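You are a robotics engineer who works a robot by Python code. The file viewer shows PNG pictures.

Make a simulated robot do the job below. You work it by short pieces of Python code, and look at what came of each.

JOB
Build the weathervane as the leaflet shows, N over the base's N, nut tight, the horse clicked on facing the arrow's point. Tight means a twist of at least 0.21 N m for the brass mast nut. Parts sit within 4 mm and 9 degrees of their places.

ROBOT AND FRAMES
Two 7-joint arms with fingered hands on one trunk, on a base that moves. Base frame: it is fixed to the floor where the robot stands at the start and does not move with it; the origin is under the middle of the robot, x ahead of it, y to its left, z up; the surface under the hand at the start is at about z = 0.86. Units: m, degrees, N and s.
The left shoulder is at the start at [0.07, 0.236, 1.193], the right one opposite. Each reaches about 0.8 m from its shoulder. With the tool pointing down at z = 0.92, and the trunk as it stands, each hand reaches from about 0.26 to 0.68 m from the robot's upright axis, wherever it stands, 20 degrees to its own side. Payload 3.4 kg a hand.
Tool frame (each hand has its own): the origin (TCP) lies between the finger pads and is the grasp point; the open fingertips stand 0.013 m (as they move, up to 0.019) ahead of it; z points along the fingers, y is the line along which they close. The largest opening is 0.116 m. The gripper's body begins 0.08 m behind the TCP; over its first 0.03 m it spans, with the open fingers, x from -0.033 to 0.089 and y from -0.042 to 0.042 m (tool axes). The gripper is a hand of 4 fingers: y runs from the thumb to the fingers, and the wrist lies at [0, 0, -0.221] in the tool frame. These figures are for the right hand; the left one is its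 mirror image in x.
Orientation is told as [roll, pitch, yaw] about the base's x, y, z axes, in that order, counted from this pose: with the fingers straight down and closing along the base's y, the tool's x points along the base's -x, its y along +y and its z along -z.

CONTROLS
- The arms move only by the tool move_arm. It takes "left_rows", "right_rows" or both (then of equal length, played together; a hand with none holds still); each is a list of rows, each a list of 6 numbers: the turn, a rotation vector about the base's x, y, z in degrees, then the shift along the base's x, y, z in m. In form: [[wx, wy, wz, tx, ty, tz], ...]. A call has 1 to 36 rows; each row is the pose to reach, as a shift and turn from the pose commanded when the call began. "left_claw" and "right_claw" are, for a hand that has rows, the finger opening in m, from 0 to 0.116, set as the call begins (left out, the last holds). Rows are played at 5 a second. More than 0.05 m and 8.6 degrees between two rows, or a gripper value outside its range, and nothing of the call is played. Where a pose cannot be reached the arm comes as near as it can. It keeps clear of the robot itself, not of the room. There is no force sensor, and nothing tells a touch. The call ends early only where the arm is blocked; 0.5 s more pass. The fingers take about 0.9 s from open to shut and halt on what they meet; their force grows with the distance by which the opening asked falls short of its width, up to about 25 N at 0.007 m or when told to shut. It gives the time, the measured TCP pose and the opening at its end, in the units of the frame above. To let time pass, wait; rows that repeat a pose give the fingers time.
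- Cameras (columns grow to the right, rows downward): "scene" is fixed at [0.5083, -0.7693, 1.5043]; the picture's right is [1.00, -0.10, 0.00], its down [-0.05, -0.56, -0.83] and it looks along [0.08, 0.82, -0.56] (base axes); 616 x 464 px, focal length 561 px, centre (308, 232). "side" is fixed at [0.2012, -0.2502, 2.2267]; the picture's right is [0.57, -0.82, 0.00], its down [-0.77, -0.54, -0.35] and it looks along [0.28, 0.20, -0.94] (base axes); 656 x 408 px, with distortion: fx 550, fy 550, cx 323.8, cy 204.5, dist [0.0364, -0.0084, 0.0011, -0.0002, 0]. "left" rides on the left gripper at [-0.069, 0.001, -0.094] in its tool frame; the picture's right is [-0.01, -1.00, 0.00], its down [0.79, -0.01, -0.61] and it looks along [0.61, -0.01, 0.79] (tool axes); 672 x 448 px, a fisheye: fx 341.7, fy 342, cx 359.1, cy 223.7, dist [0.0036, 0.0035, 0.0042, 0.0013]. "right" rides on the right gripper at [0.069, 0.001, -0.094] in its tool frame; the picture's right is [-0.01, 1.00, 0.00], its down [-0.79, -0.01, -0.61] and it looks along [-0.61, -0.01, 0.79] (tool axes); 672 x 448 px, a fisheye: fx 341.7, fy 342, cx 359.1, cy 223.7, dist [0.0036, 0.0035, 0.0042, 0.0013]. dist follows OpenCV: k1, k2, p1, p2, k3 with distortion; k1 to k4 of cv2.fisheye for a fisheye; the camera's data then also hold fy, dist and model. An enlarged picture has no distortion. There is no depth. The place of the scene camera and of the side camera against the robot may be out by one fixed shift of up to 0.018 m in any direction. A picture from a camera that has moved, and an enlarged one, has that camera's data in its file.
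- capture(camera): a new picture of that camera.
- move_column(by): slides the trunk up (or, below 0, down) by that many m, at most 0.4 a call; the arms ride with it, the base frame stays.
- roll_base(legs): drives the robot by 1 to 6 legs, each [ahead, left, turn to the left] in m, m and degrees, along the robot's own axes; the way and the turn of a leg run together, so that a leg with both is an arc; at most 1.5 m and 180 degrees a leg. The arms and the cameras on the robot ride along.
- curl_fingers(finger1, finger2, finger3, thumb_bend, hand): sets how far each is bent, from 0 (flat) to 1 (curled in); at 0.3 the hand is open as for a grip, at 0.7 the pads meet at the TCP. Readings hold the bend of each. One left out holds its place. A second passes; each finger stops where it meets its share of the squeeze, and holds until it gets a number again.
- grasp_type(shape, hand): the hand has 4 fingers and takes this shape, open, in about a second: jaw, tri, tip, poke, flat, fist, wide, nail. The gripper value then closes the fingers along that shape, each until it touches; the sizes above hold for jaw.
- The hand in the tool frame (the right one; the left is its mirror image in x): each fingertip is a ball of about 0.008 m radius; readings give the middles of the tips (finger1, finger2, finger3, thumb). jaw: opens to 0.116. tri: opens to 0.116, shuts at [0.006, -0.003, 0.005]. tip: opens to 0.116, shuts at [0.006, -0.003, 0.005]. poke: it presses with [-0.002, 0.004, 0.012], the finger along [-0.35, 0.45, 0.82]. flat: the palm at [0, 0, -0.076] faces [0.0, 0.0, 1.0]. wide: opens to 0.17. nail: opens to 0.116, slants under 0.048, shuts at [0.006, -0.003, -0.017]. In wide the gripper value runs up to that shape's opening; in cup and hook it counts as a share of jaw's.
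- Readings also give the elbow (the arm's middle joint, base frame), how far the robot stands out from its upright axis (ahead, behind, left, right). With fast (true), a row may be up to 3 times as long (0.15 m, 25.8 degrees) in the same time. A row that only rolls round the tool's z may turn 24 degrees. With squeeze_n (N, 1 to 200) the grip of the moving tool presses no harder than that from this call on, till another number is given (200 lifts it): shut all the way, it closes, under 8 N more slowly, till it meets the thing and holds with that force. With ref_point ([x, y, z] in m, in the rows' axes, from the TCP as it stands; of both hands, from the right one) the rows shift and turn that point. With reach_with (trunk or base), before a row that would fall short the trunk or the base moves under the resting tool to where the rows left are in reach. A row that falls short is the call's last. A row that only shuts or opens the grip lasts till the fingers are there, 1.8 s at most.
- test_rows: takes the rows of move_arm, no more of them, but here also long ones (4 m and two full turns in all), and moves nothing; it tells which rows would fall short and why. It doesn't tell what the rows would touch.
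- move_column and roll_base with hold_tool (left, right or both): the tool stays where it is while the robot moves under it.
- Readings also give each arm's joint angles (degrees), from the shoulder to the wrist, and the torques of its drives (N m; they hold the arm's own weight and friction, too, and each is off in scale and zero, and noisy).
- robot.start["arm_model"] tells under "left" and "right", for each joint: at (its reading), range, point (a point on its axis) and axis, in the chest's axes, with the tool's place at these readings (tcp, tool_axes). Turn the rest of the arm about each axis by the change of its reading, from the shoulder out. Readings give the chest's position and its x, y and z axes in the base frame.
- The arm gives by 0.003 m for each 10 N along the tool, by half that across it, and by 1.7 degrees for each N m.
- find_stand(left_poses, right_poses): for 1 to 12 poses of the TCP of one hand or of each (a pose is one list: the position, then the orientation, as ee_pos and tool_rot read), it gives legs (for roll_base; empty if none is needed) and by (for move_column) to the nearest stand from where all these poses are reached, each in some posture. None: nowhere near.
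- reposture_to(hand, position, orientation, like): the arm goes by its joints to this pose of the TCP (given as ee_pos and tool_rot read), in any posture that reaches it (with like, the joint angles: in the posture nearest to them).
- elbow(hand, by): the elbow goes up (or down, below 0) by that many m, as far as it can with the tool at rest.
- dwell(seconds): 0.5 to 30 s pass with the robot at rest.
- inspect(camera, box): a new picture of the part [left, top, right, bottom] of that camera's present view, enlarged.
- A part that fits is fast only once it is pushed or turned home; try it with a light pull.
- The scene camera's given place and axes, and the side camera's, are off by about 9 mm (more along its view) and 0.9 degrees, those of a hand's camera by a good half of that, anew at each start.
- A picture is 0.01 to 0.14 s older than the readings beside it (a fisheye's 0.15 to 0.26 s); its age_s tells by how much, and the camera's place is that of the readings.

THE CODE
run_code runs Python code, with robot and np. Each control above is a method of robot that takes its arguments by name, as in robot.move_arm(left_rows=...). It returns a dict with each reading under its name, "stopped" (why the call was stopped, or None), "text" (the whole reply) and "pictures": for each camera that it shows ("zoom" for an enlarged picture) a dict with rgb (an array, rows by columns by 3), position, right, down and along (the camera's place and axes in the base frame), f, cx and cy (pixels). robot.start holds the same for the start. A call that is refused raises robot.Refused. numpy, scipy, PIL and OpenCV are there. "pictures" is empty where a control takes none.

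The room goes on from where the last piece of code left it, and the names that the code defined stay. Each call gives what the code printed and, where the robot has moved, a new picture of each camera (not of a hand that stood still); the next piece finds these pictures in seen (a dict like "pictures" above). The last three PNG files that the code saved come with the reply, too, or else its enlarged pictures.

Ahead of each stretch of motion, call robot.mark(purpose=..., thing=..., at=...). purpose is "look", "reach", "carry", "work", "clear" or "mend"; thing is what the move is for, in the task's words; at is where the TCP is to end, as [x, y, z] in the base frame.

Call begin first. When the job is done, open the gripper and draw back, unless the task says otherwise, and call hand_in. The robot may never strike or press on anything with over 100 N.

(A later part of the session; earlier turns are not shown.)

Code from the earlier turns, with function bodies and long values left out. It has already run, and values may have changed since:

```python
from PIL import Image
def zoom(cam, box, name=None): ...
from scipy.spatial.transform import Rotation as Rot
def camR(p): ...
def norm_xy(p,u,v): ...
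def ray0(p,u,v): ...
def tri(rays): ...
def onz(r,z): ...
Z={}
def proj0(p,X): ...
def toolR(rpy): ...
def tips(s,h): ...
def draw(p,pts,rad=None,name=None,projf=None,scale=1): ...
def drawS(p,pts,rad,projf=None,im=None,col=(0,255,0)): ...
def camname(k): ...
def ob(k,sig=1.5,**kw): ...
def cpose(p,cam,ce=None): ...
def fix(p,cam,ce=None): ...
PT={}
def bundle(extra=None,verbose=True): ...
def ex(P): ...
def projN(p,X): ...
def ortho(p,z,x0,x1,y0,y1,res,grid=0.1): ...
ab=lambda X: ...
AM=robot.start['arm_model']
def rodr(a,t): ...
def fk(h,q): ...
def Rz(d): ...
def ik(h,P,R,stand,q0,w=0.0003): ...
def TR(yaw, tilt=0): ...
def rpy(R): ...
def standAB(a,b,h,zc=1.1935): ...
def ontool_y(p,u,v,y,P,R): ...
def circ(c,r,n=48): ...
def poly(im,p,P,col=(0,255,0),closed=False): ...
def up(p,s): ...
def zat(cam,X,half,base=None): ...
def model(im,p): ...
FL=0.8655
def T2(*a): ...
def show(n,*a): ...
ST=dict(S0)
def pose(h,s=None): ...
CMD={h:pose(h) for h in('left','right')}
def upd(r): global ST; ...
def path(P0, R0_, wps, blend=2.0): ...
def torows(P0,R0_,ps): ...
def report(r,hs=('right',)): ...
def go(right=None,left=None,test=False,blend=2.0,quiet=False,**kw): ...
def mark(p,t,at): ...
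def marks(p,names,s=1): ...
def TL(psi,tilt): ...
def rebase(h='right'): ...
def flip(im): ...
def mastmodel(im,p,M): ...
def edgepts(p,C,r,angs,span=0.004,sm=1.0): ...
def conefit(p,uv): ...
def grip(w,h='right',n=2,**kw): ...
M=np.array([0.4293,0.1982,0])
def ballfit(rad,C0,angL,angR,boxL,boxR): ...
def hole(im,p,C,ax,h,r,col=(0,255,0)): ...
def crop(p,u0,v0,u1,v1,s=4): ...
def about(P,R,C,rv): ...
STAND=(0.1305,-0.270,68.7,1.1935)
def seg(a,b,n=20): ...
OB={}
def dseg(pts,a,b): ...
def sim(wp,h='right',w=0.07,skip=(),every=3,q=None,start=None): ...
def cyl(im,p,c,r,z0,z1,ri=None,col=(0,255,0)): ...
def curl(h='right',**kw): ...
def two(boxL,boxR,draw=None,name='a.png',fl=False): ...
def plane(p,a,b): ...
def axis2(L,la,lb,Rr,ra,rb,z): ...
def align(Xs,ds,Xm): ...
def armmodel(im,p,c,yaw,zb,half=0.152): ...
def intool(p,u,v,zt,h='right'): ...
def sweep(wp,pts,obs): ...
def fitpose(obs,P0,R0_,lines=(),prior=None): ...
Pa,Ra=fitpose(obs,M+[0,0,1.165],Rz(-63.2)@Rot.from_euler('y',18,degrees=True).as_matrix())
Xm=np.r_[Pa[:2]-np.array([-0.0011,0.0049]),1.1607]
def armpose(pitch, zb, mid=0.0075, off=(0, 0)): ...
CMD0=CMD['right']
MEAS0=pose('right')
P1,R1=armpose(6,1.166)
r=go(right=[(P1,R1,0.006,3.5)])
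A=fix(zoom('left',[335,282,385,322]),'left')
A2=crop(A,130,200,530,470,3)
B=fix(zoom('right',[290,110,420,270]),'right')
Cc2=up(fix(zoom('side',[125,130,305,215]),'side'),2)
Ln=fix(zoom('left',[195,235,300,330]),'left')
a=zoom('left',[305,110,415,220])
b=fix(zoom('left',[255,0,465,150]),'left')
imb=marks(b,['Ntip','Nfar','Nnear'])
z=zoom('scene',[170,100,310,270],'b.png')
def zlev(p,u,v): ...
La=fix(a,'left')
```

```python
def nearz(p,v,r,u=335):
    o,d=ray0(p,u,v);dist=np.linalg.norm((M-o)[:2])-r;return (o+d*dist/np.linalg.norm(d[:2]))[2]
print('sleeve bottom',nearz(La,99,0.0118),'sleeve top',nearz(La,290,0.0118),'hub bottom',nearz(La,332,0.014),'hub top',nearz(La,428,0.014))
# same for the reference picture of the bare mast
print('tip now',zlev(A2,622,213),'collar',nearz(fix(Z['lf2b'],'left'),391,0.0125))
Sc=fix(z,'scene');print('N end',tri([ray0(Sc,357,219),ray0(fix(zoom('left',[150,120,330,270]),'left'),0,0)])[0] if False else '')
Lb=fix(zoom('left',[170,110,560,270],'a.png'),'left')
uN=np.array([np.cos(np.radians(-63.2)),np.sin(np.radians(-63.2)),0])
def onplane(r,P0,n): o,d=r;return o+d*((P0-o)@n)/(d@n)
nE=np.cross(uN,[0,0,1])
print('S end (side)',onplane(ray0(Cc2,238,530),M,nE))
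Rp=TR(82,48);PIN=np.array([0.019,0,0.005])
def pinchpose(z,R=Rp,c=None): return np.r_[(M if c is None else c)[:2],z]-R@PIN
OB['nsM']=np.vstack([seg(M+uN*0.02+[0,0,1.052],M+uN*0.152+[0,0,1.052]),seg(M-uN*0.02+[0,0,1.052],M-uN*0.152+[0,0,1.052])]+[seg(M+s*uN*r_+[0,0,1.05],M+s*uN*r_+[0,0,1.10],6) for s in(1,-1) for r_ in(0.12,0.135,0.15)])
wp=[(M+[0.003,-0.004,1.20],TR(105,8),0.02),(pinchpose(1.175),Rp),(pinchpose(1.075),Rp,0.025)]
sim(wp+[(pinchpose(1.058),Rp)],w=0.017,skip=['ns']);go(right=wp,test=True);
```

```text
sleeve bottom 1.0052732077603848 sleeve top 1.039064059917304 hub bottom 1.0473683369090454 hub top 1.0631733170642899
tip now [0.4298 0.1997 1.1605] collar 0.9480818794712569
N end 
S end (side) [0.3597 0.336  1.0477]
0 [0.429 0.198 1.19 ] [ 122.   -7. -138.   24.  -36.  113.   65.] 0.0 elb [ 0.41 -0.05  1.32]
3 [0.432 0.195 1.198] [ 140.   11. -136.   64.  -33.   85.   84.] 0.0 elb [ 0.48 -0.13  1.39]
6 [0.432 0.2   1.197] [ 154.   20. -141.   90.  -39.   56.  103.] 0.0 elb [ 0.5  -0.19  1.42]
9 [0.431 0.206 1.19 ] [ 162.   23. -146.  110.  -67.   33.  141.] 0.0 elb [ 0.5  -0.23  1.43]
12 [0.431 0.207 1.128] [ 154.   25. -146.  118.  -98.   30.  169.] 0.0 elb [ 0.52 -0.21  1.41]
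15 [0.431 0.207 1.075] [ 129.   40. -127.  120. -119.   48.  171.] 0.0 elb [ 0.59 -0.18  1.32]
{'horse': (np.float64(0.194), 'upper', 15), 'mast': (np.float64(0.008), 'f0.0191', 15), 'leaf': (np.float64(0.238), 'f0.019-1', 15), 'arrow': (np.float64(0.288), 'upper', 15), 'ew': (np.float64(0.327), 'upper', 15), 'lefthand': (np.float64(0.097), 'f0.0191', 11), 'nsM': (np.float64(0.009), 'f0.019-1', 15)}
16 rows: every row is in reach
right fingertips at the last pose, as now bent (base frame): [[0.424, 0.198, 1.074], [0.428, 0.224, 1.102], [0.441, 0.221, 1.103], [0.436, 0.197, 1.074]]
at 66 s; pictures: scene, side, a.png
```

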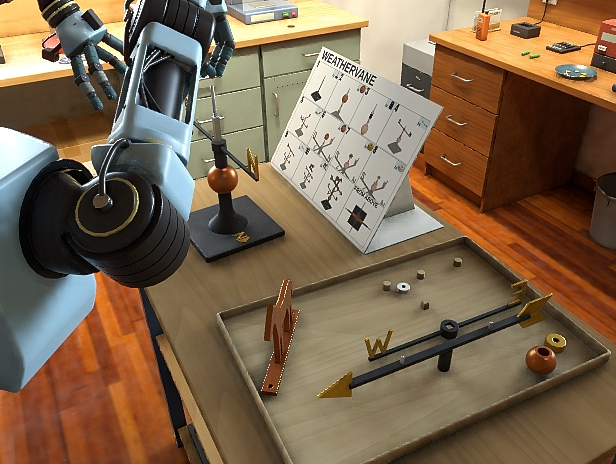

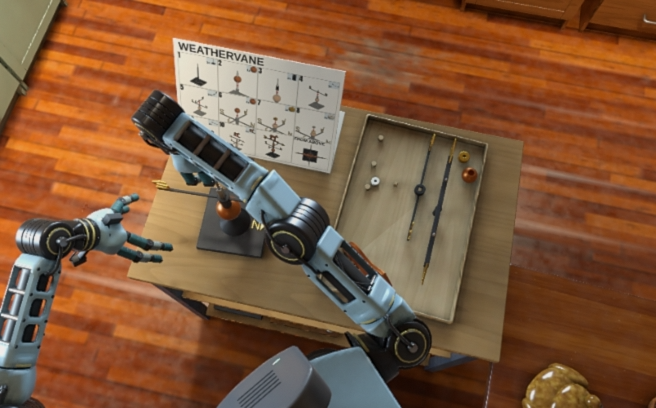

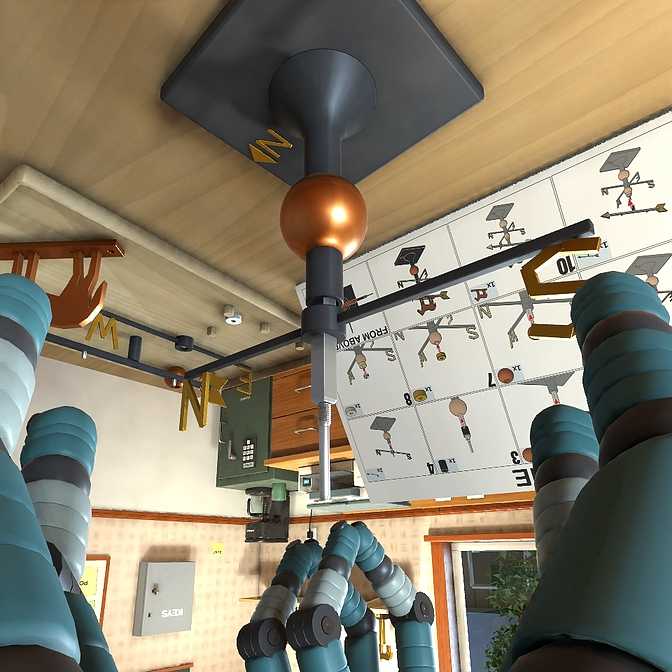

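```python
Rp=TR(86,46);rebase()
wp=[(M+[0.003,-0.004,1.198],TR(105,8),0.02),(pinchpose(1.176,Rp),Rp),(pinchpose(1.135,Rp),Rp,0.025)]
mark('mend','N-S arm (stuck 8 mm high: press its hub down)',pinchpose(1.060,Rp))
r=go(right=wp,right_claw=0.019);print(r['right_fingertips'])
L,Rr=two([305,185,415,305],[270,60,450,260])
```

```text
t 69.3 stopped: None chest [0.1311, -0.2697, 1.1951]
right [0.43, 0.204, 1.1497] [0.0, -45.7, 86.0] grip 0.0194 | err mm [ 0.  -3.8 -2.4] q [140.0, 41.3, -124.8, 115.7, -96.8, 48.3, 151.5] tq [9.91, -1.86, 5.26, -3.54, -0.4, -0.27, -0.02]
[[0.0185, 0.0179, 0.0046], [-0.0199, 0.0179, 0.0046], [-0.0195, -0.0168, 0.0055], [0.0191, -0.0176, 0.0048]]
at 69 s; pictures: scene, right, side, a.png
```

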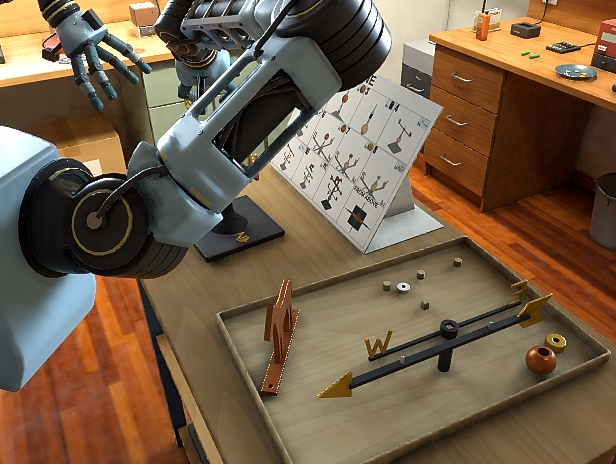

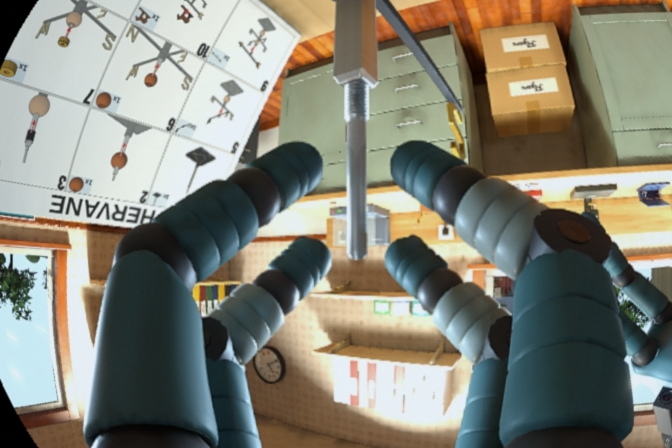

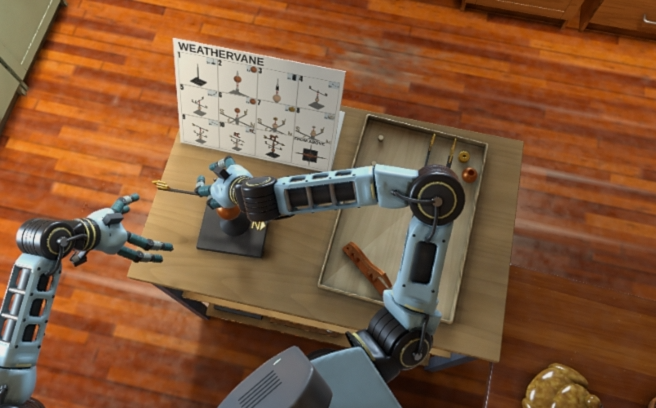

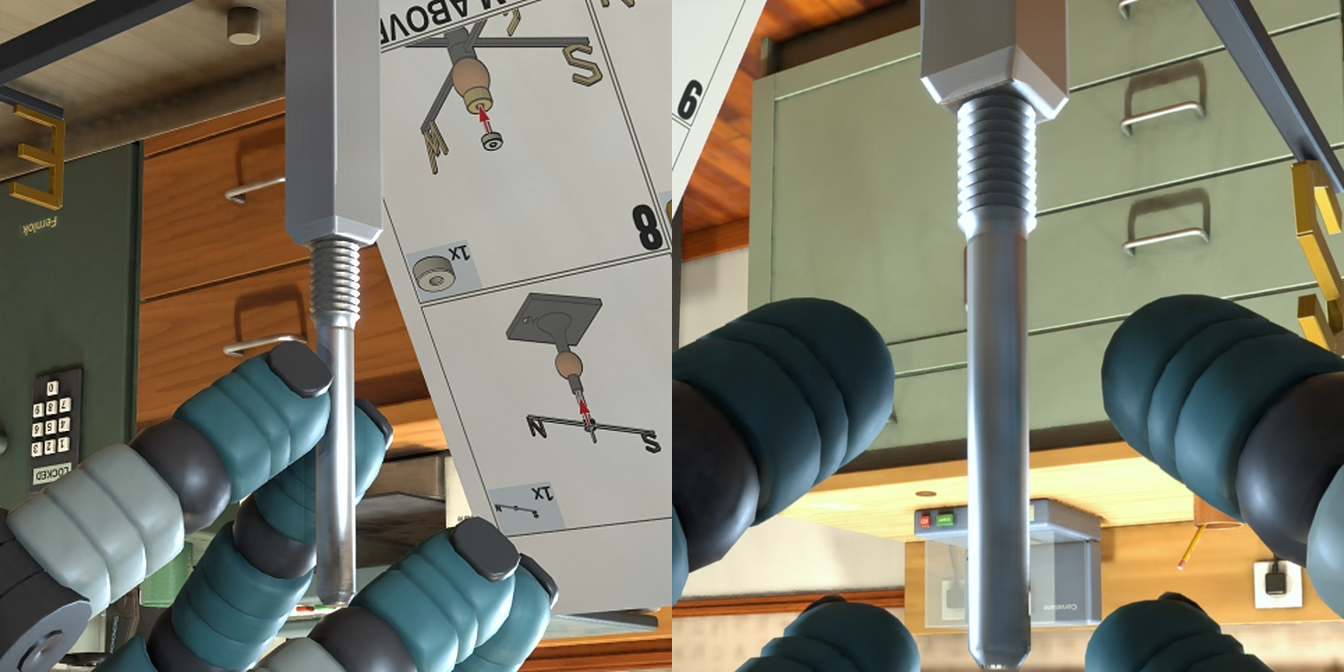

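```python
rebase()
r=go(right=[(pinchpose(1.125,Rp),Rp,0.012),(pinchpose(1.076,Rp),Rp,0.02),(pinchpose(1.0615,Rp),Rp,0.005)],right_claw=0.0158,blend=1.5);print(r['right_fingertips'])
L,Rr=two([305,110,415,220],[270,30,450,230])
```

```text
t 71.5 stopped: None chest [0.1313, -0.2697, 1.1946]
right [0.4293, 0.2066, 1.079] [-0.1, -45.9, 85.9] grip 0.0154 | err mm [-0.7 -1.2  0.4] q [123.0, 45.0, -118.1, 119.1, -115.3, 51.4, 159.4] tq [9.78, -1.74, 5.74, -1.8, -0.43, -0.34, 0.03]
[[0.0197, 0.0155, 0.0054], [-0.0201, 0.0158, 0.0048], [-0.0192, -0.0155, 0.0055], [0.0189, -0.0159, 0.0045]]
at 71 s; pictures: scene, right, side, a.png
```

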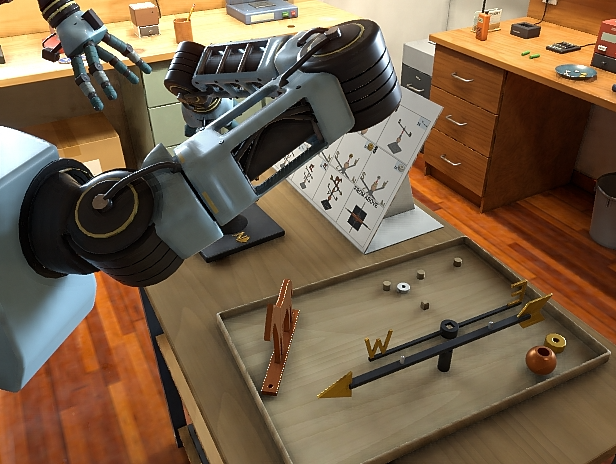

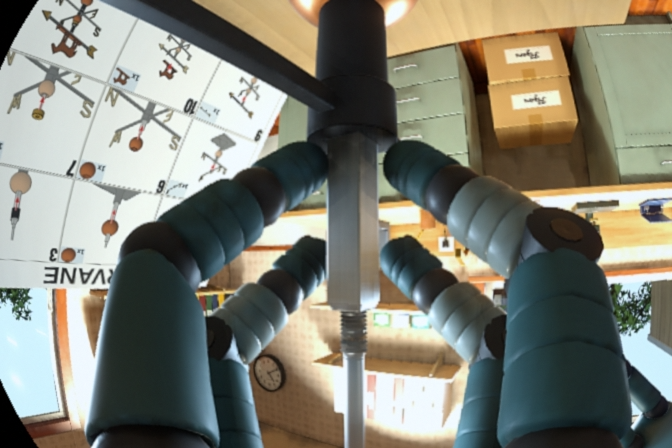

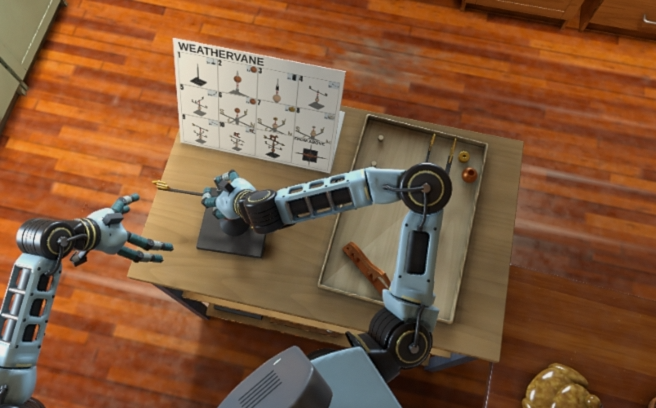

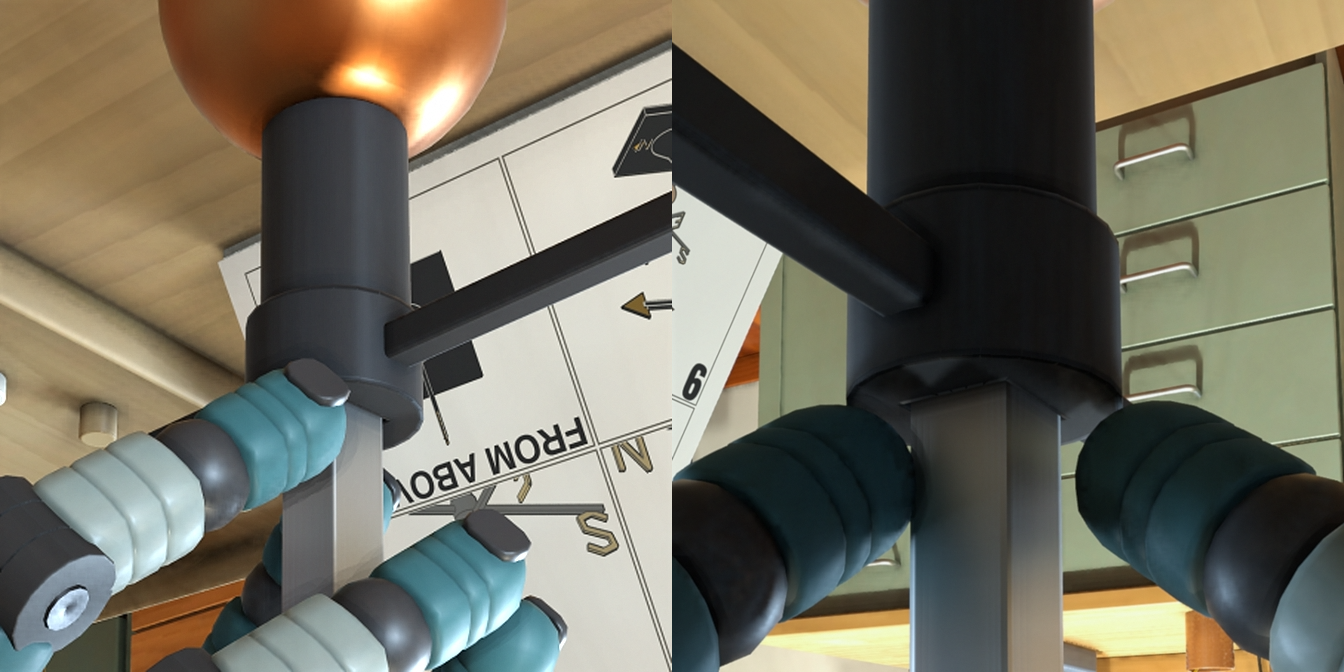

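```python
pr=fix(seen['right'],'right');P,R=pose('right')
def toolx(p,u,v,x,PR=None):
    P,R=PR or pose('right');o,d=ray0(p,u,v);o=R.T@(o-P);d=R.T@d;return o+d*(x-o[0])/d[0]
for n,pts in {'w=.0345':[(595,238),(630,255),(572,222),(503,170),(445,141),(97,252),(135,220),(205,172),(265,142)],'w=.0154':[(572,230),(604,250),(548,212),(470,168),(405,141),(119,250),(160,215),(232,172),(305,142)],'w=.042':[(597,238),(632,255),(578,222),(510,170)],'w=.064':[(610,243),(648,262)]}.items():
    print(n,[toolx(pr,u,v,0.027 if i==0 else 0.019)[1:].round(4).tolist() for i,(u,v) in enumerate(pts)])
uA=(PT['pinT']-PT['pinF']);uA[2]=0;uA/=np.linalg.norm(uA);vA=np.cross([0,0,1],uA)
print('arrow yaw',np.degrees(np.arctan2(uA[1],uA[0])),'EW hub lateral',(PT['ew']-PT['pinF'])@vA,'along from pinF',(PT['ew']-PT['pinF'])@uA,'pin spacing',(PT['pinT']-PT['pinF'])@uA)
for n in('sball','nut'): print(n,(PT[n]-PT['pinF'])@vA,(PT[n]-PT['pinF'])@uA)
```

```text
w=.0345 [[0.0506, -0.0375], [0.0688, -0.0351], [0.0568, -0.0214], [0.0458, 0.0055], [0.0312, 0.0261], [-0.0657, -0.0329], [-0.0605, -0.0195], [-0.0478, 0.0055], [-0.0326, 0.0263]]
w=.0154 [[0.0458, -0.0347], [0.0609, -0.0328], [0.0511, -0.017], [0.0348, 0.006], [0.0167, 0.0252], [-0.0585, -0.0319], [-0.0528, -0.0174], [-0.0381, 0.0046], [-0.0179, 0.0249]]
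w=.042 [[0.0512, -0.0375], [0.0695, -0.0352], [0.0589, -0.0214], [0.0483, 0.0057]]
w=.064 [[0.054, -0.0393], [0.0736, -0.0381]]
arrow yaw 19.479933516588964 EW hub lateral 0.05555622970331947 along from pinF 0.12691609993957312 pin spacing 0.15186479218447402
sball -0.06189613099595179 0.19977362771892454
nut -0.03913900965409044 0.25140791658236333
at 71 s; pictures: none, as the robot has not moved
```

```python
PINCH=PIN
Re=TR(-25.5,46);Ge=pinchpose(0.8755,Re,PT['ew'])
Rem=TR(161.8,46)
rng=np.random.default_rng(0)
def family(P,R,n=40,h='right',stand=None):
    rg=np.array(AM[h]['range']);out=[]
    for i in range(n):
        q,e,J=ik(h,P,R,stand or STAND,rng.uniform(rg[:,0],rg[:,1]))
        if e<1e-3: out.append(np.r_[q,J[3]*100])
    out=np.array(out)
    if len(out): out=out[np.lexsort((out[:,9],np.sign(out[:,5])))]
    return out.round()
print(ST['right_joint angles'])
for P,R in((Ge,Re),(pinchpose(1.18,Rem),Rem),(pinchpose(1.065,Rem),Rem)):
    f=family(P,R);print(f[::max(1,len(f)//10)]);print()
```

```text
[123.0, 45.0, -118.1, 119.1, -115.3, 51.4, 159.4]
[[  -4.   27.   18.  111.  -19. -104.  -18.   50.  -33.   95.]
 [ -13.   65.    1.  111.   19. -104.   19.   61.  -38.  108.]
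 [  39.   87.  -65.  111.   39.  -94.   37.   64.  -36.  117.]
 [  70.   87.  -96.  111.   41.  -93.   38.   64.  -36.  118.]
 [  97.  -22.  125.  111. -102.  -13.  -69.   40.   -2.  121.]
 [ 102.  -19.  130.  111. -116.   -8.  -59.   41.   -2.  123.]
 [ 108.  -13.  136.  111.  163.   -4.   16.   43.   -3.  126.]
 [ 115.   -4.  144.  111.  103.  -12.   68.   47.   -5.  129.]
 [ 117.   -2.  146.  111.   99.  -15.   71.   47.   -6.  130.]
 [  51.   87.  -78.  111. -140.   93. -142.   64.  -36.  117.]
 [ 107.  -14.  135.  111.    9.    4.  171.   43.   -3.  125.]
 [ -40.  112.    1.  111. -125.   78. -129.   64.  -30.  125.]
 [ 109.  -12.  137.  111.  -30.    4. -152.   43.   -3.  126.]]

[[  74.   15.  -18.   68.   83. -114. -137.   53.   -7.  115.]
 [  81.   27.  -39.   68.  102. -102. -138.   57.  -10.  118.]
 [ 101.   38.  -78.   68.  130.  -86. -146.   59.  -13.  124.]
 [ 135.  -22.  140.   68.  -97. -105.  156.   37.   -8.  136.]
 [ 137.  -19.  146.   68. -102. -102.  157.   38.   -8.  137.]
 [  83.   30.  -45.   68.  -73.   99.   41.   58.  -11.  119.]
 [  88.   33.  -55.   68.  -66.   94.   40.   58.  -11.  120.]
 [ 104.   38.  -83.   68.  -46.   84.   33.   59.  -14.  125.]
 [ 109.   38.  -92.   68.  -40.   82.   30.   59.  -14.  127.]
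 [ -54.  146.   58.   68.  -16.   76.   18.   57.  -15.  132.]
 [ -54.  146.   58.   68.  -16.   75.   18.   57.  -15.  132.]
 [ 135.   27. -141.   68.    1.   74.    9.   55.  -15.  136.]
 [ 135.  -22.  140.   68.   83.  105.  -24.   37.   -8.  136.]]

[[  58.   22.  -24.   77.   85. -103. -144.   55.  -11.  108.]
 [  60.   25.  -28.   77.   89. -100. -144.   56.  -11.  109.]
 [  60.   26.  -29.   77.   90. -100. -144.   56.  -12.  109.]
 [  86.   42.  -77.   77.  125.  -76. -151.   61.  -15.  119.]
 [  87.   43.  -78.   77.  125.  -76. -151.   61.  -15.  119.]
 [  87.   43.  -78.   77.  126.  -75. -151.   61.  -15.  119.]
 [  55.   10.   -8.   77. -111.  114.   33.   50.   -9.  106.]
 [  55.   10.   -8.   77. -111.  114.   33.   50.   -9.  106.]
 [  73.   38.  -55.   77.  -70.   85.   34.   60.  -14.  114.]
 [  78.   40.  -64.   77.  -64.   81.   32.   60.  -14.  116.]
 [  87.   43.  -77.   77.  -55.   76.   29.   61.  -15.  119.]
 [  90.   43.  -82.   77.  -52.   74.   28.   61.  -15.  120.]
 [ 102.   43. -101.   77.  -38.   68.   21.   61.  -15.  124.]
 [ 103.   43. -103.   77.  -38.   68.   21.   61.  -15.  124.]
 [ -65.  141.   58.   77.  -22.   63.   12.   59.  -15.  128.]
 [ -58.  146.   45.   77.   -9.   62.    5.   58.  -15.  130.]]
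at 71 s; pictures: none, as the robot has not moved
```

```python
yEW=19.5;Re=TR(yEW+54);Ge=pinchpose(0.8750,Re,PT['ew'])
P,R=CMD['right']
wp=[(P-R[:,2]*0.085+[0,0,0.015],R,0.03),(np.r_[0.56,0.07,1.17],TR(80,24)),(np.r_[0.73,-0.08,1.05],TR(74,4)),(Ge+[0,0,0.075],Re),(Ge+[0,0,0.055],Re,0.02)]
del OB['ns']
sim(wp+[(Ge,Re)],w=0.036);go(right=wp+[(Ge,Re)],test=True);
```

```text
0 [0.43  0.203 1.085] [ 123.   46. -118.  119. -115.   51.  158.] 0.0 elb [ 0.61 -0.19  1.3 ]
3 [0.431 0.151 1.145] [ 133.   54. -114.  127. -102.   59.  152.] 0.0 elb [ 0.62 -0.24  1.31]
6 [0.52  0.093 1.165] [ 138.   66. -113.  119.  -82.   76.  129.] 0.0 elb [ 0.63 -0.29  1.29]
9 [0.608 0.027 1.136] [ 138.   77. -115.  113.  -80.   90.  115.] 0.0 elb [ 0.64 -0.33  1.25]
12 [ 0.687 -0.042  1.08 ] [ 134.   89. -116.  108.  -85.   98.  102.] 0.0 elb [ 0.64 -0.36  1.21]
15 [ 0.755 -0.101  1.007] [ 127.   96. -119.   98.  -92.   97.   88.] 0.0 elb [ 0.63 -0.39  1.18]
18 [ 0.785 -0.127  0.919] [ 121.   96. -128.   91.  -93.   83.   82.] 0.0 elb [ 0.63 -0.39  1.18]
20 [ 0.785 -0.127  0.88 ] [ 117.   93. -132.   89.  -91.   75.   81.] 0.0 elb [ 0.64 -0.38  1.18]
{'horse': (np.float64(0.154), 'f0.0191', 12), 'mast': (np.float64(0.018), 'f-0.0191', 1), 'leaf': (np.float64(0.151), 'f-0.019-1', 12), 'arrow': (np.float64(0.015), 'f0.019-1', 20), 'ew': (np.float64(0.036), 'f-0.019-1', 20), 'lefthand': (np.float64(0.1), 'f-0.0191', 2), 'nsM': (np.float64(0.016), 'f0.019-1', 0)}
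21 rows: every row is in reach
right fingertips at the last pose, as now bent (base frame): [[0.765, -0.141, 0.876], [0.775, -0.104, 0.876], [0.806, -0.113, 0.876], [0.795, -0.15, 0.876]]
at 71 s; pictures: scene, side
```

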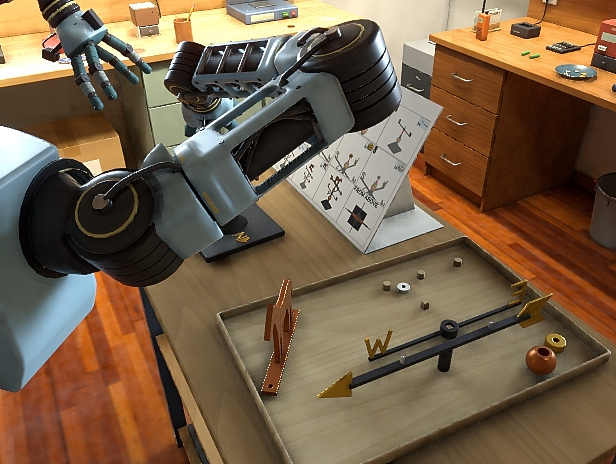

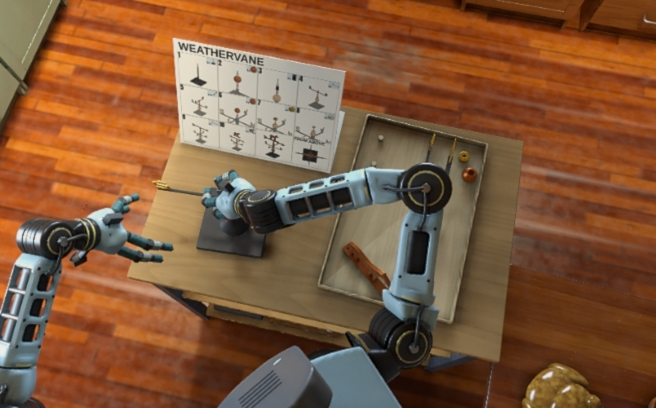

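```python
mark('reach','E-W arm',Ge)
r=go(right=wp,right_claw=0.036);print(r['right_fingertips'])
p=fix(zoom('right',[260,10,460,230]),'right');Z['rt10']=p;im=p['rgb'].copy();armmodel(im,p,PT['ew'],yEW,FL)
p2=fix(zoom('left',[305,110,415,220]),'left')
Image.fromarray(np.hstack([im,p2['rgb']])).save('a.png')
print('hub top',nearz(p2,383,0.014))
```

```text
t 76.6 stopped: None chest [0.1315, -0.2703, 1.1933]
right [0.7843, -0.1266, 0.9361] [-0.1, -0.2, 73.5] grip 0.0356 | err mm [-1.   0.2  1.1] q [118.2, 96.6, -121.2, 92.8, -93.5, 86.7, 82.2] tq [5.46, -6.05, 6.25, 0.43, 0.0, 0.09, 0.03]
[[0.0182, 0.0254, 0.004], [-0.0185, 0.026, 0.0046], [-0.0189, -0.0265, 0.0058], [0.0184, -0.0266, 0.0056]]
hub top 1.056189286729021
at 77 s; pictures: scene, right, side, a.png
```

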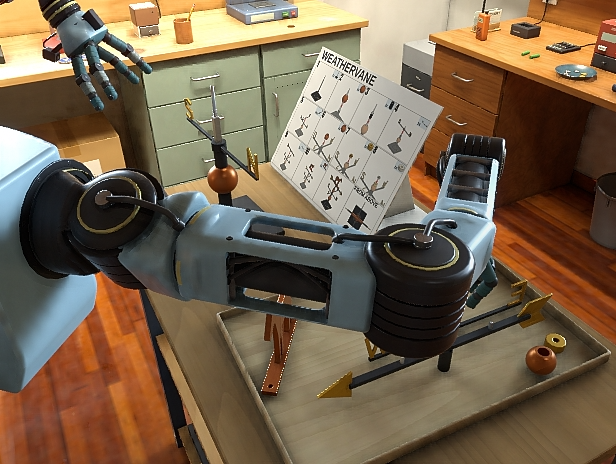

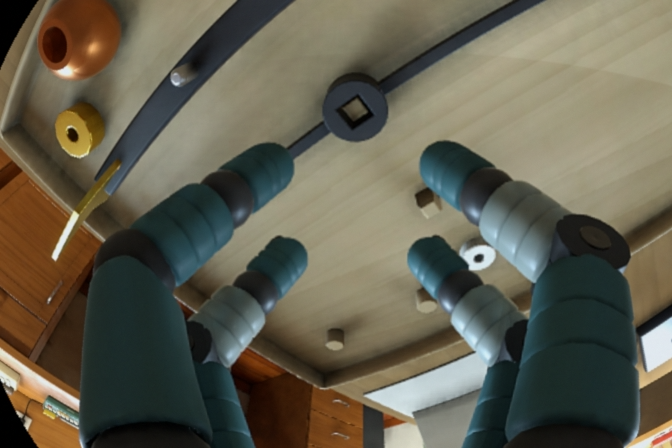

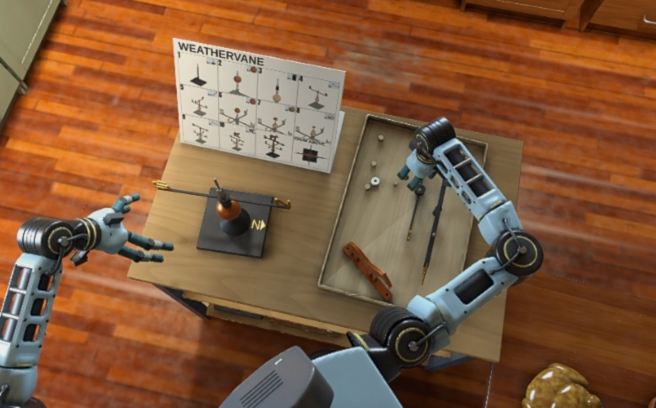

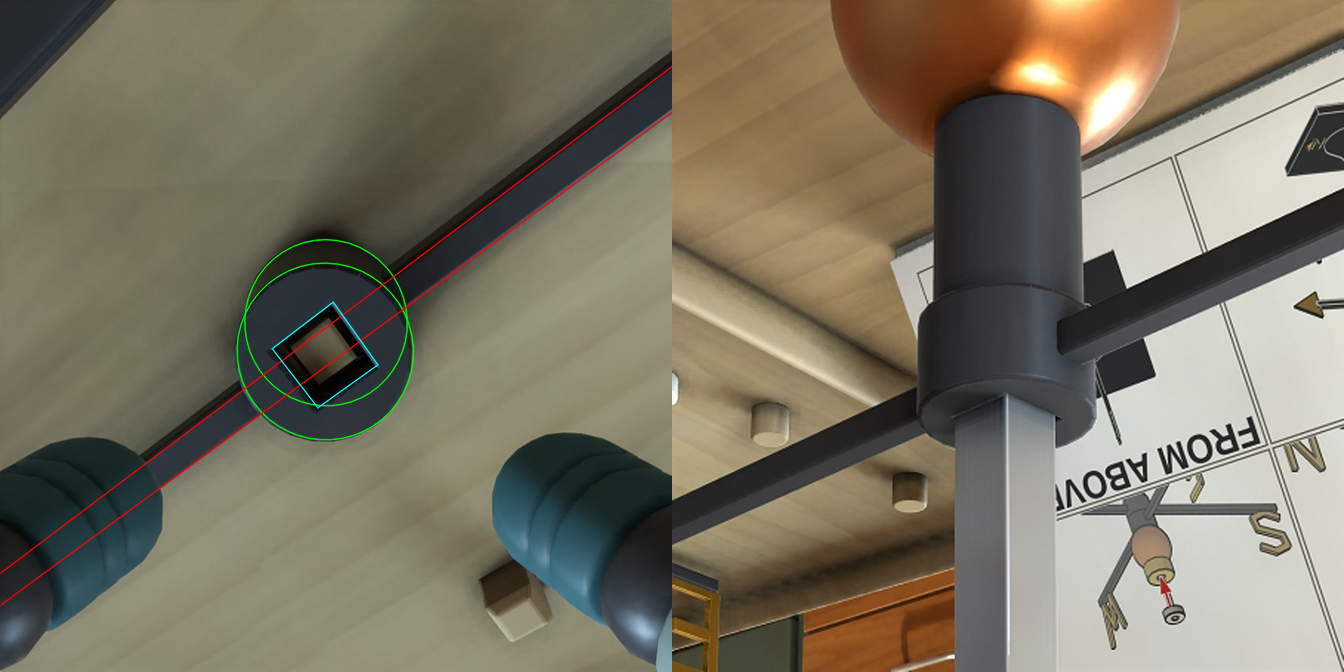

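```python
P,R=CMD['right'];Pm_,Rm_=pose('right');c=onz(ray0(p,324.5,352),FL+0.0153)
print(c-PT['ew'],Rm_.T@(c-Pm_))
tgt=np.r_[c[:2],0.8742]-Rm_@np.array([0.0187,-0.0003,0.005]);d=tgt-Pm_
r=go(right=[(P+[d[0],d[1],-0.035],R,0.02),(P+d,R,0.01)],blend=1.5)
p=fix(zoom('right',[250,70,470,270]),'right');im=p['rgb'].copy();armmodel(im,p,c,yEW,FL);drawS(p,tips(ST,'right'),0.008,im=im,col=(255,255,0));Image.fromarray(im).save('a.png')
z=zoom('scene',[405,255,525,360],'b.png')
```

```text
[-0.0002 -0.0008  0.0004] [ 0.0199 -0.0009  0.0552]
t 78.2 stopped: None chest [0.1316, -0.2702, 1.1933]
right [0.7839, -0.1279, 0.8789] [-0.1, -0.2, 73.4] grip 0.0356 | err mm [-1.7  0.   0.7] q [111.7, 94.0, -126.2, 90.1, -91.7, 75.3, 81.9] tq [4.84, -4.13, 5.79, 0.06, -0.09, -0.03, -0.01]
at 78 s; pictures: scene, right, side, a.png, b.png
```

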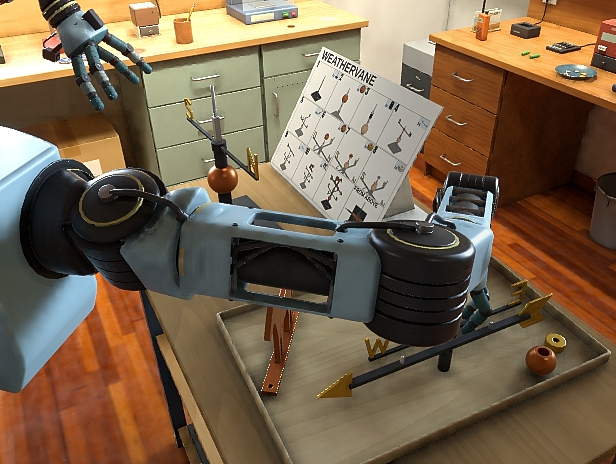

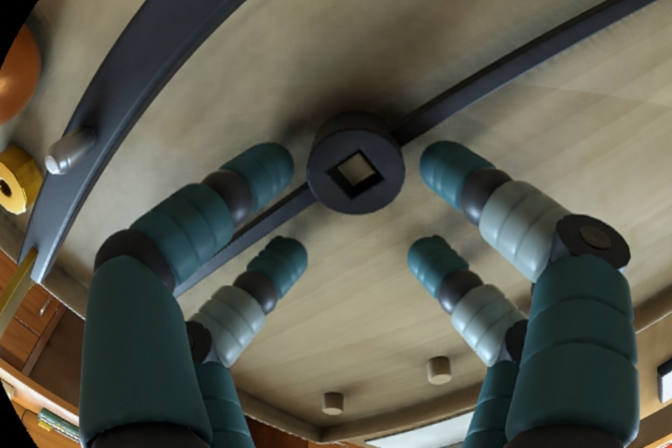

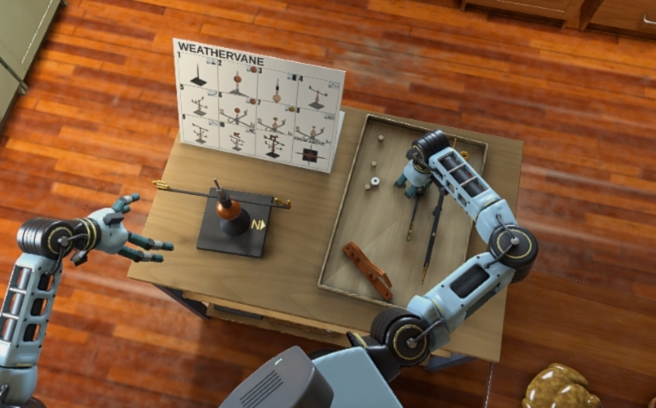

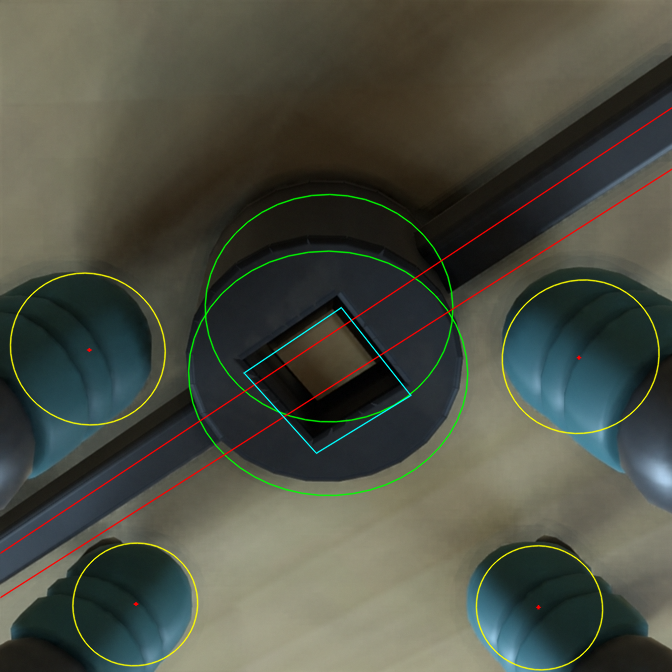

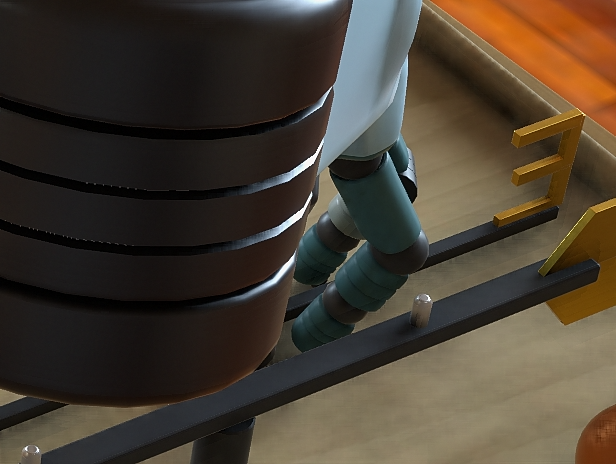

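```python
X,e=tri([ray0(Z['rt10'],324.5,352),ray0(p,325,357)]);P,R=pose('right');print(X,e,R.T@(X-P))
for zt in(-0.002,0,0.002):
    a,b,c0,d0=[intool(p,*uv,zt) for uv in((188,350),(463,350),(325,235),(325,481))];print(zt,'width',np.linalg.norm(a-b),'len',np.linalg.norm(c0-d0),'centre',(c0+d0)/2,(a+b)/2)
for zz in(0.8805,0.8785):
    print(zz,np.linalg.norm(onz(ray0(Z['rt10'],237,350),zz)-onz(ray0(Z['rt10'],413,350),zz)))
```

```text
[ 0.7814 -0.141   0.8656] [0.00012254444938435228, 0.00012254444938457527] [ 0.0133 -0.0013  0.0133]
-0.002 width 0.026904637816181055 len 0.027411795546985133 centre [ 0.0202 -0.0013 -0.002 ] [ 0.0223 -0.0012 -0.002 ]
0 width 0.027560069458698905 len 0.02807958220527341 centre [ 0.0191 -0.0013  0.    ] [ 0.0212 -0.0013  0.    ]
0.002 width 0.028215501101216754 len 0.028747368863561683 centre [ 0.018  -0.0013  0.002 ] [ 0.0202 -0.0013  0.002 ]
0.8805 0.02786191475162788
0.8785 0.028260033472152567
at 78 s; pictures: none, as the robot has not moved
```

```python
P,R=CMD['right']
go(right=[(P+R@[0.0003,-0.0009,0.0027],R,0.01)],blend=0.5)
grip(0.0,squeeze_n=24)
p=fix(zoom('right',[250,70,470,270]),'right');im0=p['rgb'].copy()
P,R=CMD['right']
mark('carry','E-W arm',M+[0,0,1.09])
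r=go(right=[(P+[0,0,0.016],R,0.007),(P+[0,0,0.04],R,0.014)]);print(r['right_fingertips'])
p=fix(zoom('right',[250,70,470,270]),'right');Image.fromarray(np.hstack([im0,p['rgb']])).save('a.png')
z=zoom('scene',[350,235,560,370],'b.png')
```

```text
t 78.8 stopped: None chest [0.131, -0.2709, 1.1941]
right [0.7846, -0.1281, 0.8792] [-0.1, -0.3, 73.4] grip 0.0361 | err mm [-1.8  0.4  3.7] q [111.5, 93.9, -126.3, 89.9, -91.6, 74.9, 81.8] tq [3.22, -4.13, 4.0, -0.23, 0.11, 0.07, -0.06]
grip 0.0205 None [[0.0187, 0.0217, 0.0045], [-0.0196, 0.0117, 0.0051], [-0.0189, -0.0153, 0.0052], [0.0186, -0.0208, 0.0058]] [0.6, 0.67, 0.65, 0.61]
t 82.1 stopped: None chest [0.1308, -0.2716, 1.1934]
right [0.785, -0.1282, 0.916] [-0.1, -0.2, 73.5] grip 0.0162 | err mm [-1.4  0.3  0.5] q [113.4, 96.1, -120.5, 92.0, -92.8, 82.6, 81.9] tq [5.55, -4.49, 6.59, -0.17, -0.02, 0.1, -0.03]
[[0.0191, 0.0195, 0.0044], [-0.0187, 0.0033, 0.0041], [-0.0194, -0.0062, 0.0041], [0.019, -0.0178, 0.0032]]
at 82 s; pictures: scene, right, side, a.png, b.png
```

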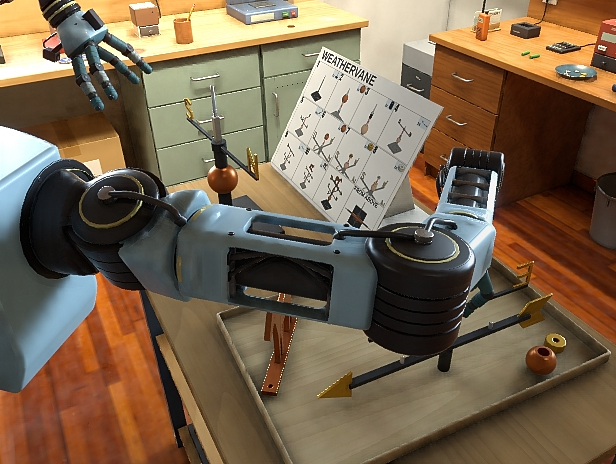

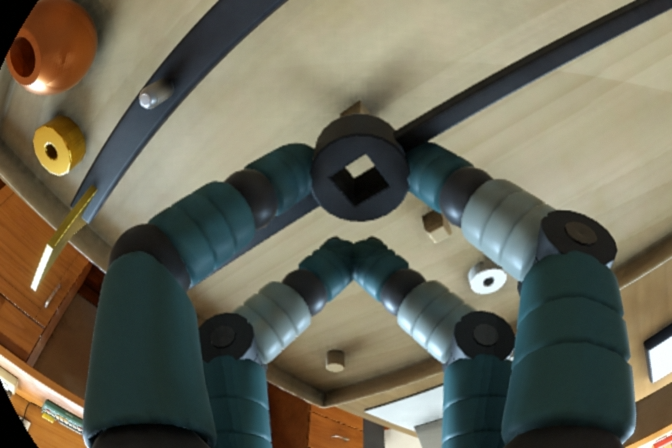

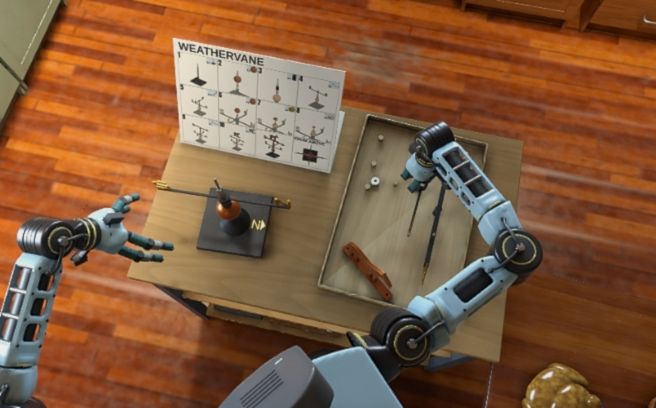

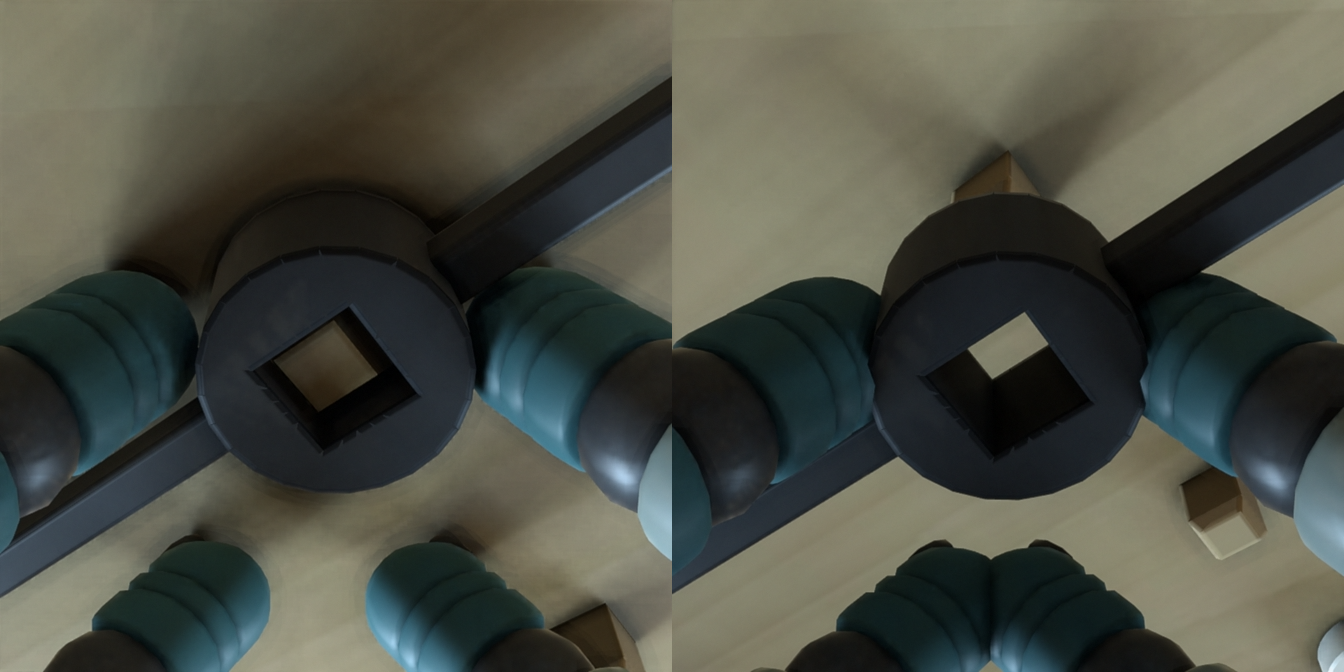

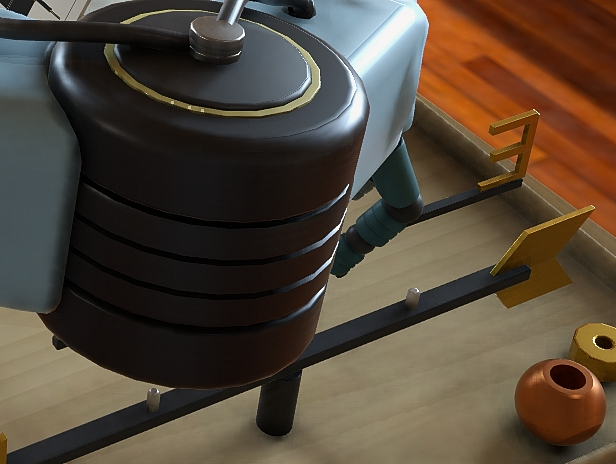

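```python
hc=intool(p,1009-672,377,-0.0025);a=intool(p,670,146,0.0015);b=intool(p,2,564,0.0015)
print(hc,[np.linalg.norm(intool(p,872-672,370,zt)-intool(p,1147-672,370,zt)) for zt in(-0.002,0,0.002)])
P,R=pose('right');dW=R@(a-b);yW=np.degrees(np.arctan2(dW[1],dW[0]));print('W dir now',yW)
HUB=np.array([0.0188,0.0003,0.0]);uW=(a-b)/np.linalg.norm(a-b)
EWP=np.vstack([seg(HUB-uW*0.145+[0,0,0.011],HUB+uW*0.145+[0,0,0.011],30)]+[seg(HUB+s*uW*r_+[0,0,0.0],HUB+s*uW*r_+[0,0,-0.045],4) for s in(1,-1) for r_ in(0.105,0.145)])
turn=(26.8-yW)%360;print(turn)
y0=73.5
def hubpose(X,yaw,H=HUB):
    R=TR(yaw);return (np.array(X,float)-R@H,R)
wp=[hubpose([0.765,-0.125,0.99],y0+10),hubpose([0.70,-0.07,1.06],y0+80),hubpose([0.64,0.0,1.165],y0+140),hubpose([0.53,0.11,1.205],y0+turn-8),hubpose(M+[0,0,1.20],y0+turn),(*hubpose(M+[0,0,1.186],y0+turn),0.01)]
OB.pop('ew',None)
def selfclear(wp,pts):
    q=np.array(ST['right_joint angles']);w=9
    for P,R in path(*CMD['right'],wp):
        q,e,J=ik('right',P,R,(*STAND[:3],ST['chest position'][2]),q);W=P+pts@R.T
        w=min(w,dseg(W,J[1],J[3])-0.06,dseg(W,J[3],J[5])-0.05,dseg(W,J[3],J[3])-0.07)
    print('load to own arm',round(w,3))
sweep(wp,EWP,['horse','leaf','mast','lefthand','nsM','arrow']);selfclear(wp,EWP);sim(wp+[hubpose(M+[0,0,1.088],y0+turn)],w=0.02,every=5);go(right=wp+[hubpose(M+[0,0,1.088],y0+turn)],test=True);
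```

```text
[ 0.0201  0.0008 -0.0025] [np.float64(0.02705166262808889), np.float64(0.02771710670779888), np.float64(0.028382550787508867)]
W dir now -161.7236654075357
188.5236654075357
load {'horse': (0.127, 2), 'leaf': (0.061, 9), 'mast': (0.016, 30), 'lefthand': (0.061, 30), 'nsM': (0.048, 18), 'arrow': (0.057, 0)}
load to own arm 0.093
0 [ 0.784 -0.126  0.925] [ 114.   95. -120.   91.  -92.   84.   81.] 0.0 elb [ 0.63 -0.39  1.18]
5 [ 0.741 -0.092  1.012] [ 119.   92. -112.   99.  -90.   98.   60.] 0.0 elb [ 0.64 -0.38  1.19]
10 [ 0.696 -0.068  1.05 ] [ 121.   88. -108.  104.  -86.  102.   32.] 0.0 elb [ 0.64 -0.36  1.2 ]
15 [ 0.656 -0.038  1.109] [ 124.   79. -104.  103.  -79.  108.    2.] 0.0 elb [ 0.65 -0.33  1.23]
20 [0.61  0.005 1.171] [126.  66. -99.  96. -72. 112. -28.] 0.0 elb [ 0.64 -0.27  1.27]
25 [0.511 0.104 1.204] [122.  40. -95.  80. -68. 110. -53.] 0.0 elb [ 0.59 -0.17  1.31]
30 [0.426 0.18  1.164] [116.  21. -95.  67. -69. 103. -56.] 0.0 elb [ 0.53 -0.1   1.31]
33 [0.426 0.18  1.088] [109.  25. -98.  76. -73.  95. -53.] 0.0 elb [ 0.55 -0.1   1.28]
{'horse': (np.float64(0.142), 'f-0.0191', 11), 'mast': (np.float64(0.0), 'hand', 33), 'leaf': (np.float64(0.139), 'f-0.019-1', 9), 'arrow': (np.float64(0.031), 'f0.019-1', 0), 'lefthand': (np.float64(0.097), 'f-0.019-1', 31), 'nsM': (np.float64(0.023), 'f-0.0191', 33)}
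34 rows: right hand would fall short: row 26, 27, 28, 29, 30, 31, 32, 33, 34 (row 26: joint 3, 7 at its end (1 is at the shoulder); short by 0.011 m and 117.0 degrees; another posture of the arm reaches the last pose; with reach_with the robot looks for a place from which the rows are in reach)
right fingertips at the last pose, as now bent (base frame): [[0.447, 0.195, 1.085], [0.426, 0.16, 1.085], [0.417, 0.161, 1.085], [0.411, 0.201, 1.086]]
at 82 s; pictures: scene, side
```

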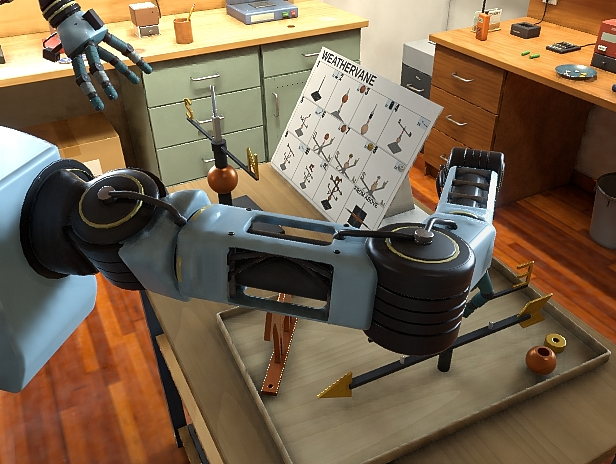

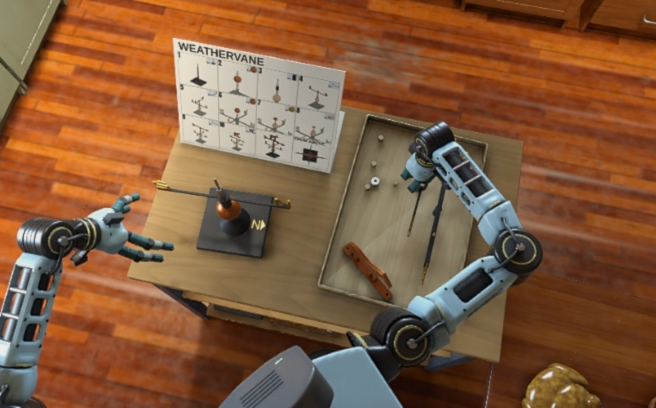

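```python
def torows(P0,R0_,ps):
    out=[];prev=np.zeros(3)
    for P,R in ps:
        v=np.degrees(Rot.from_matrix(R@R0_.T).as_rotvec());n=np.linalg.norm(v)
        if n>1e-6: v=min((v*(1+360*k/n) for k in(-1,0,1)),key=lambda c:np.linalg.norm(c-prev))
        prev=v;out.append([float(x) for x in np.r_[v,P-P0]])
    return out
go(right=wp+[hubpose(M+[0,0,1.088],y0+turn)],test=True);
```

```text
34 rows: every row is in reach
right fingertips at the last pose, as now bent (base frame): [[0.447, 0.195, 1.085], [0.426, 0.16, 1.085], [0.417, 0.161, 1.085], [0.411, 0.201, 1.086]]
at 82 s; pictures: scene, side
```

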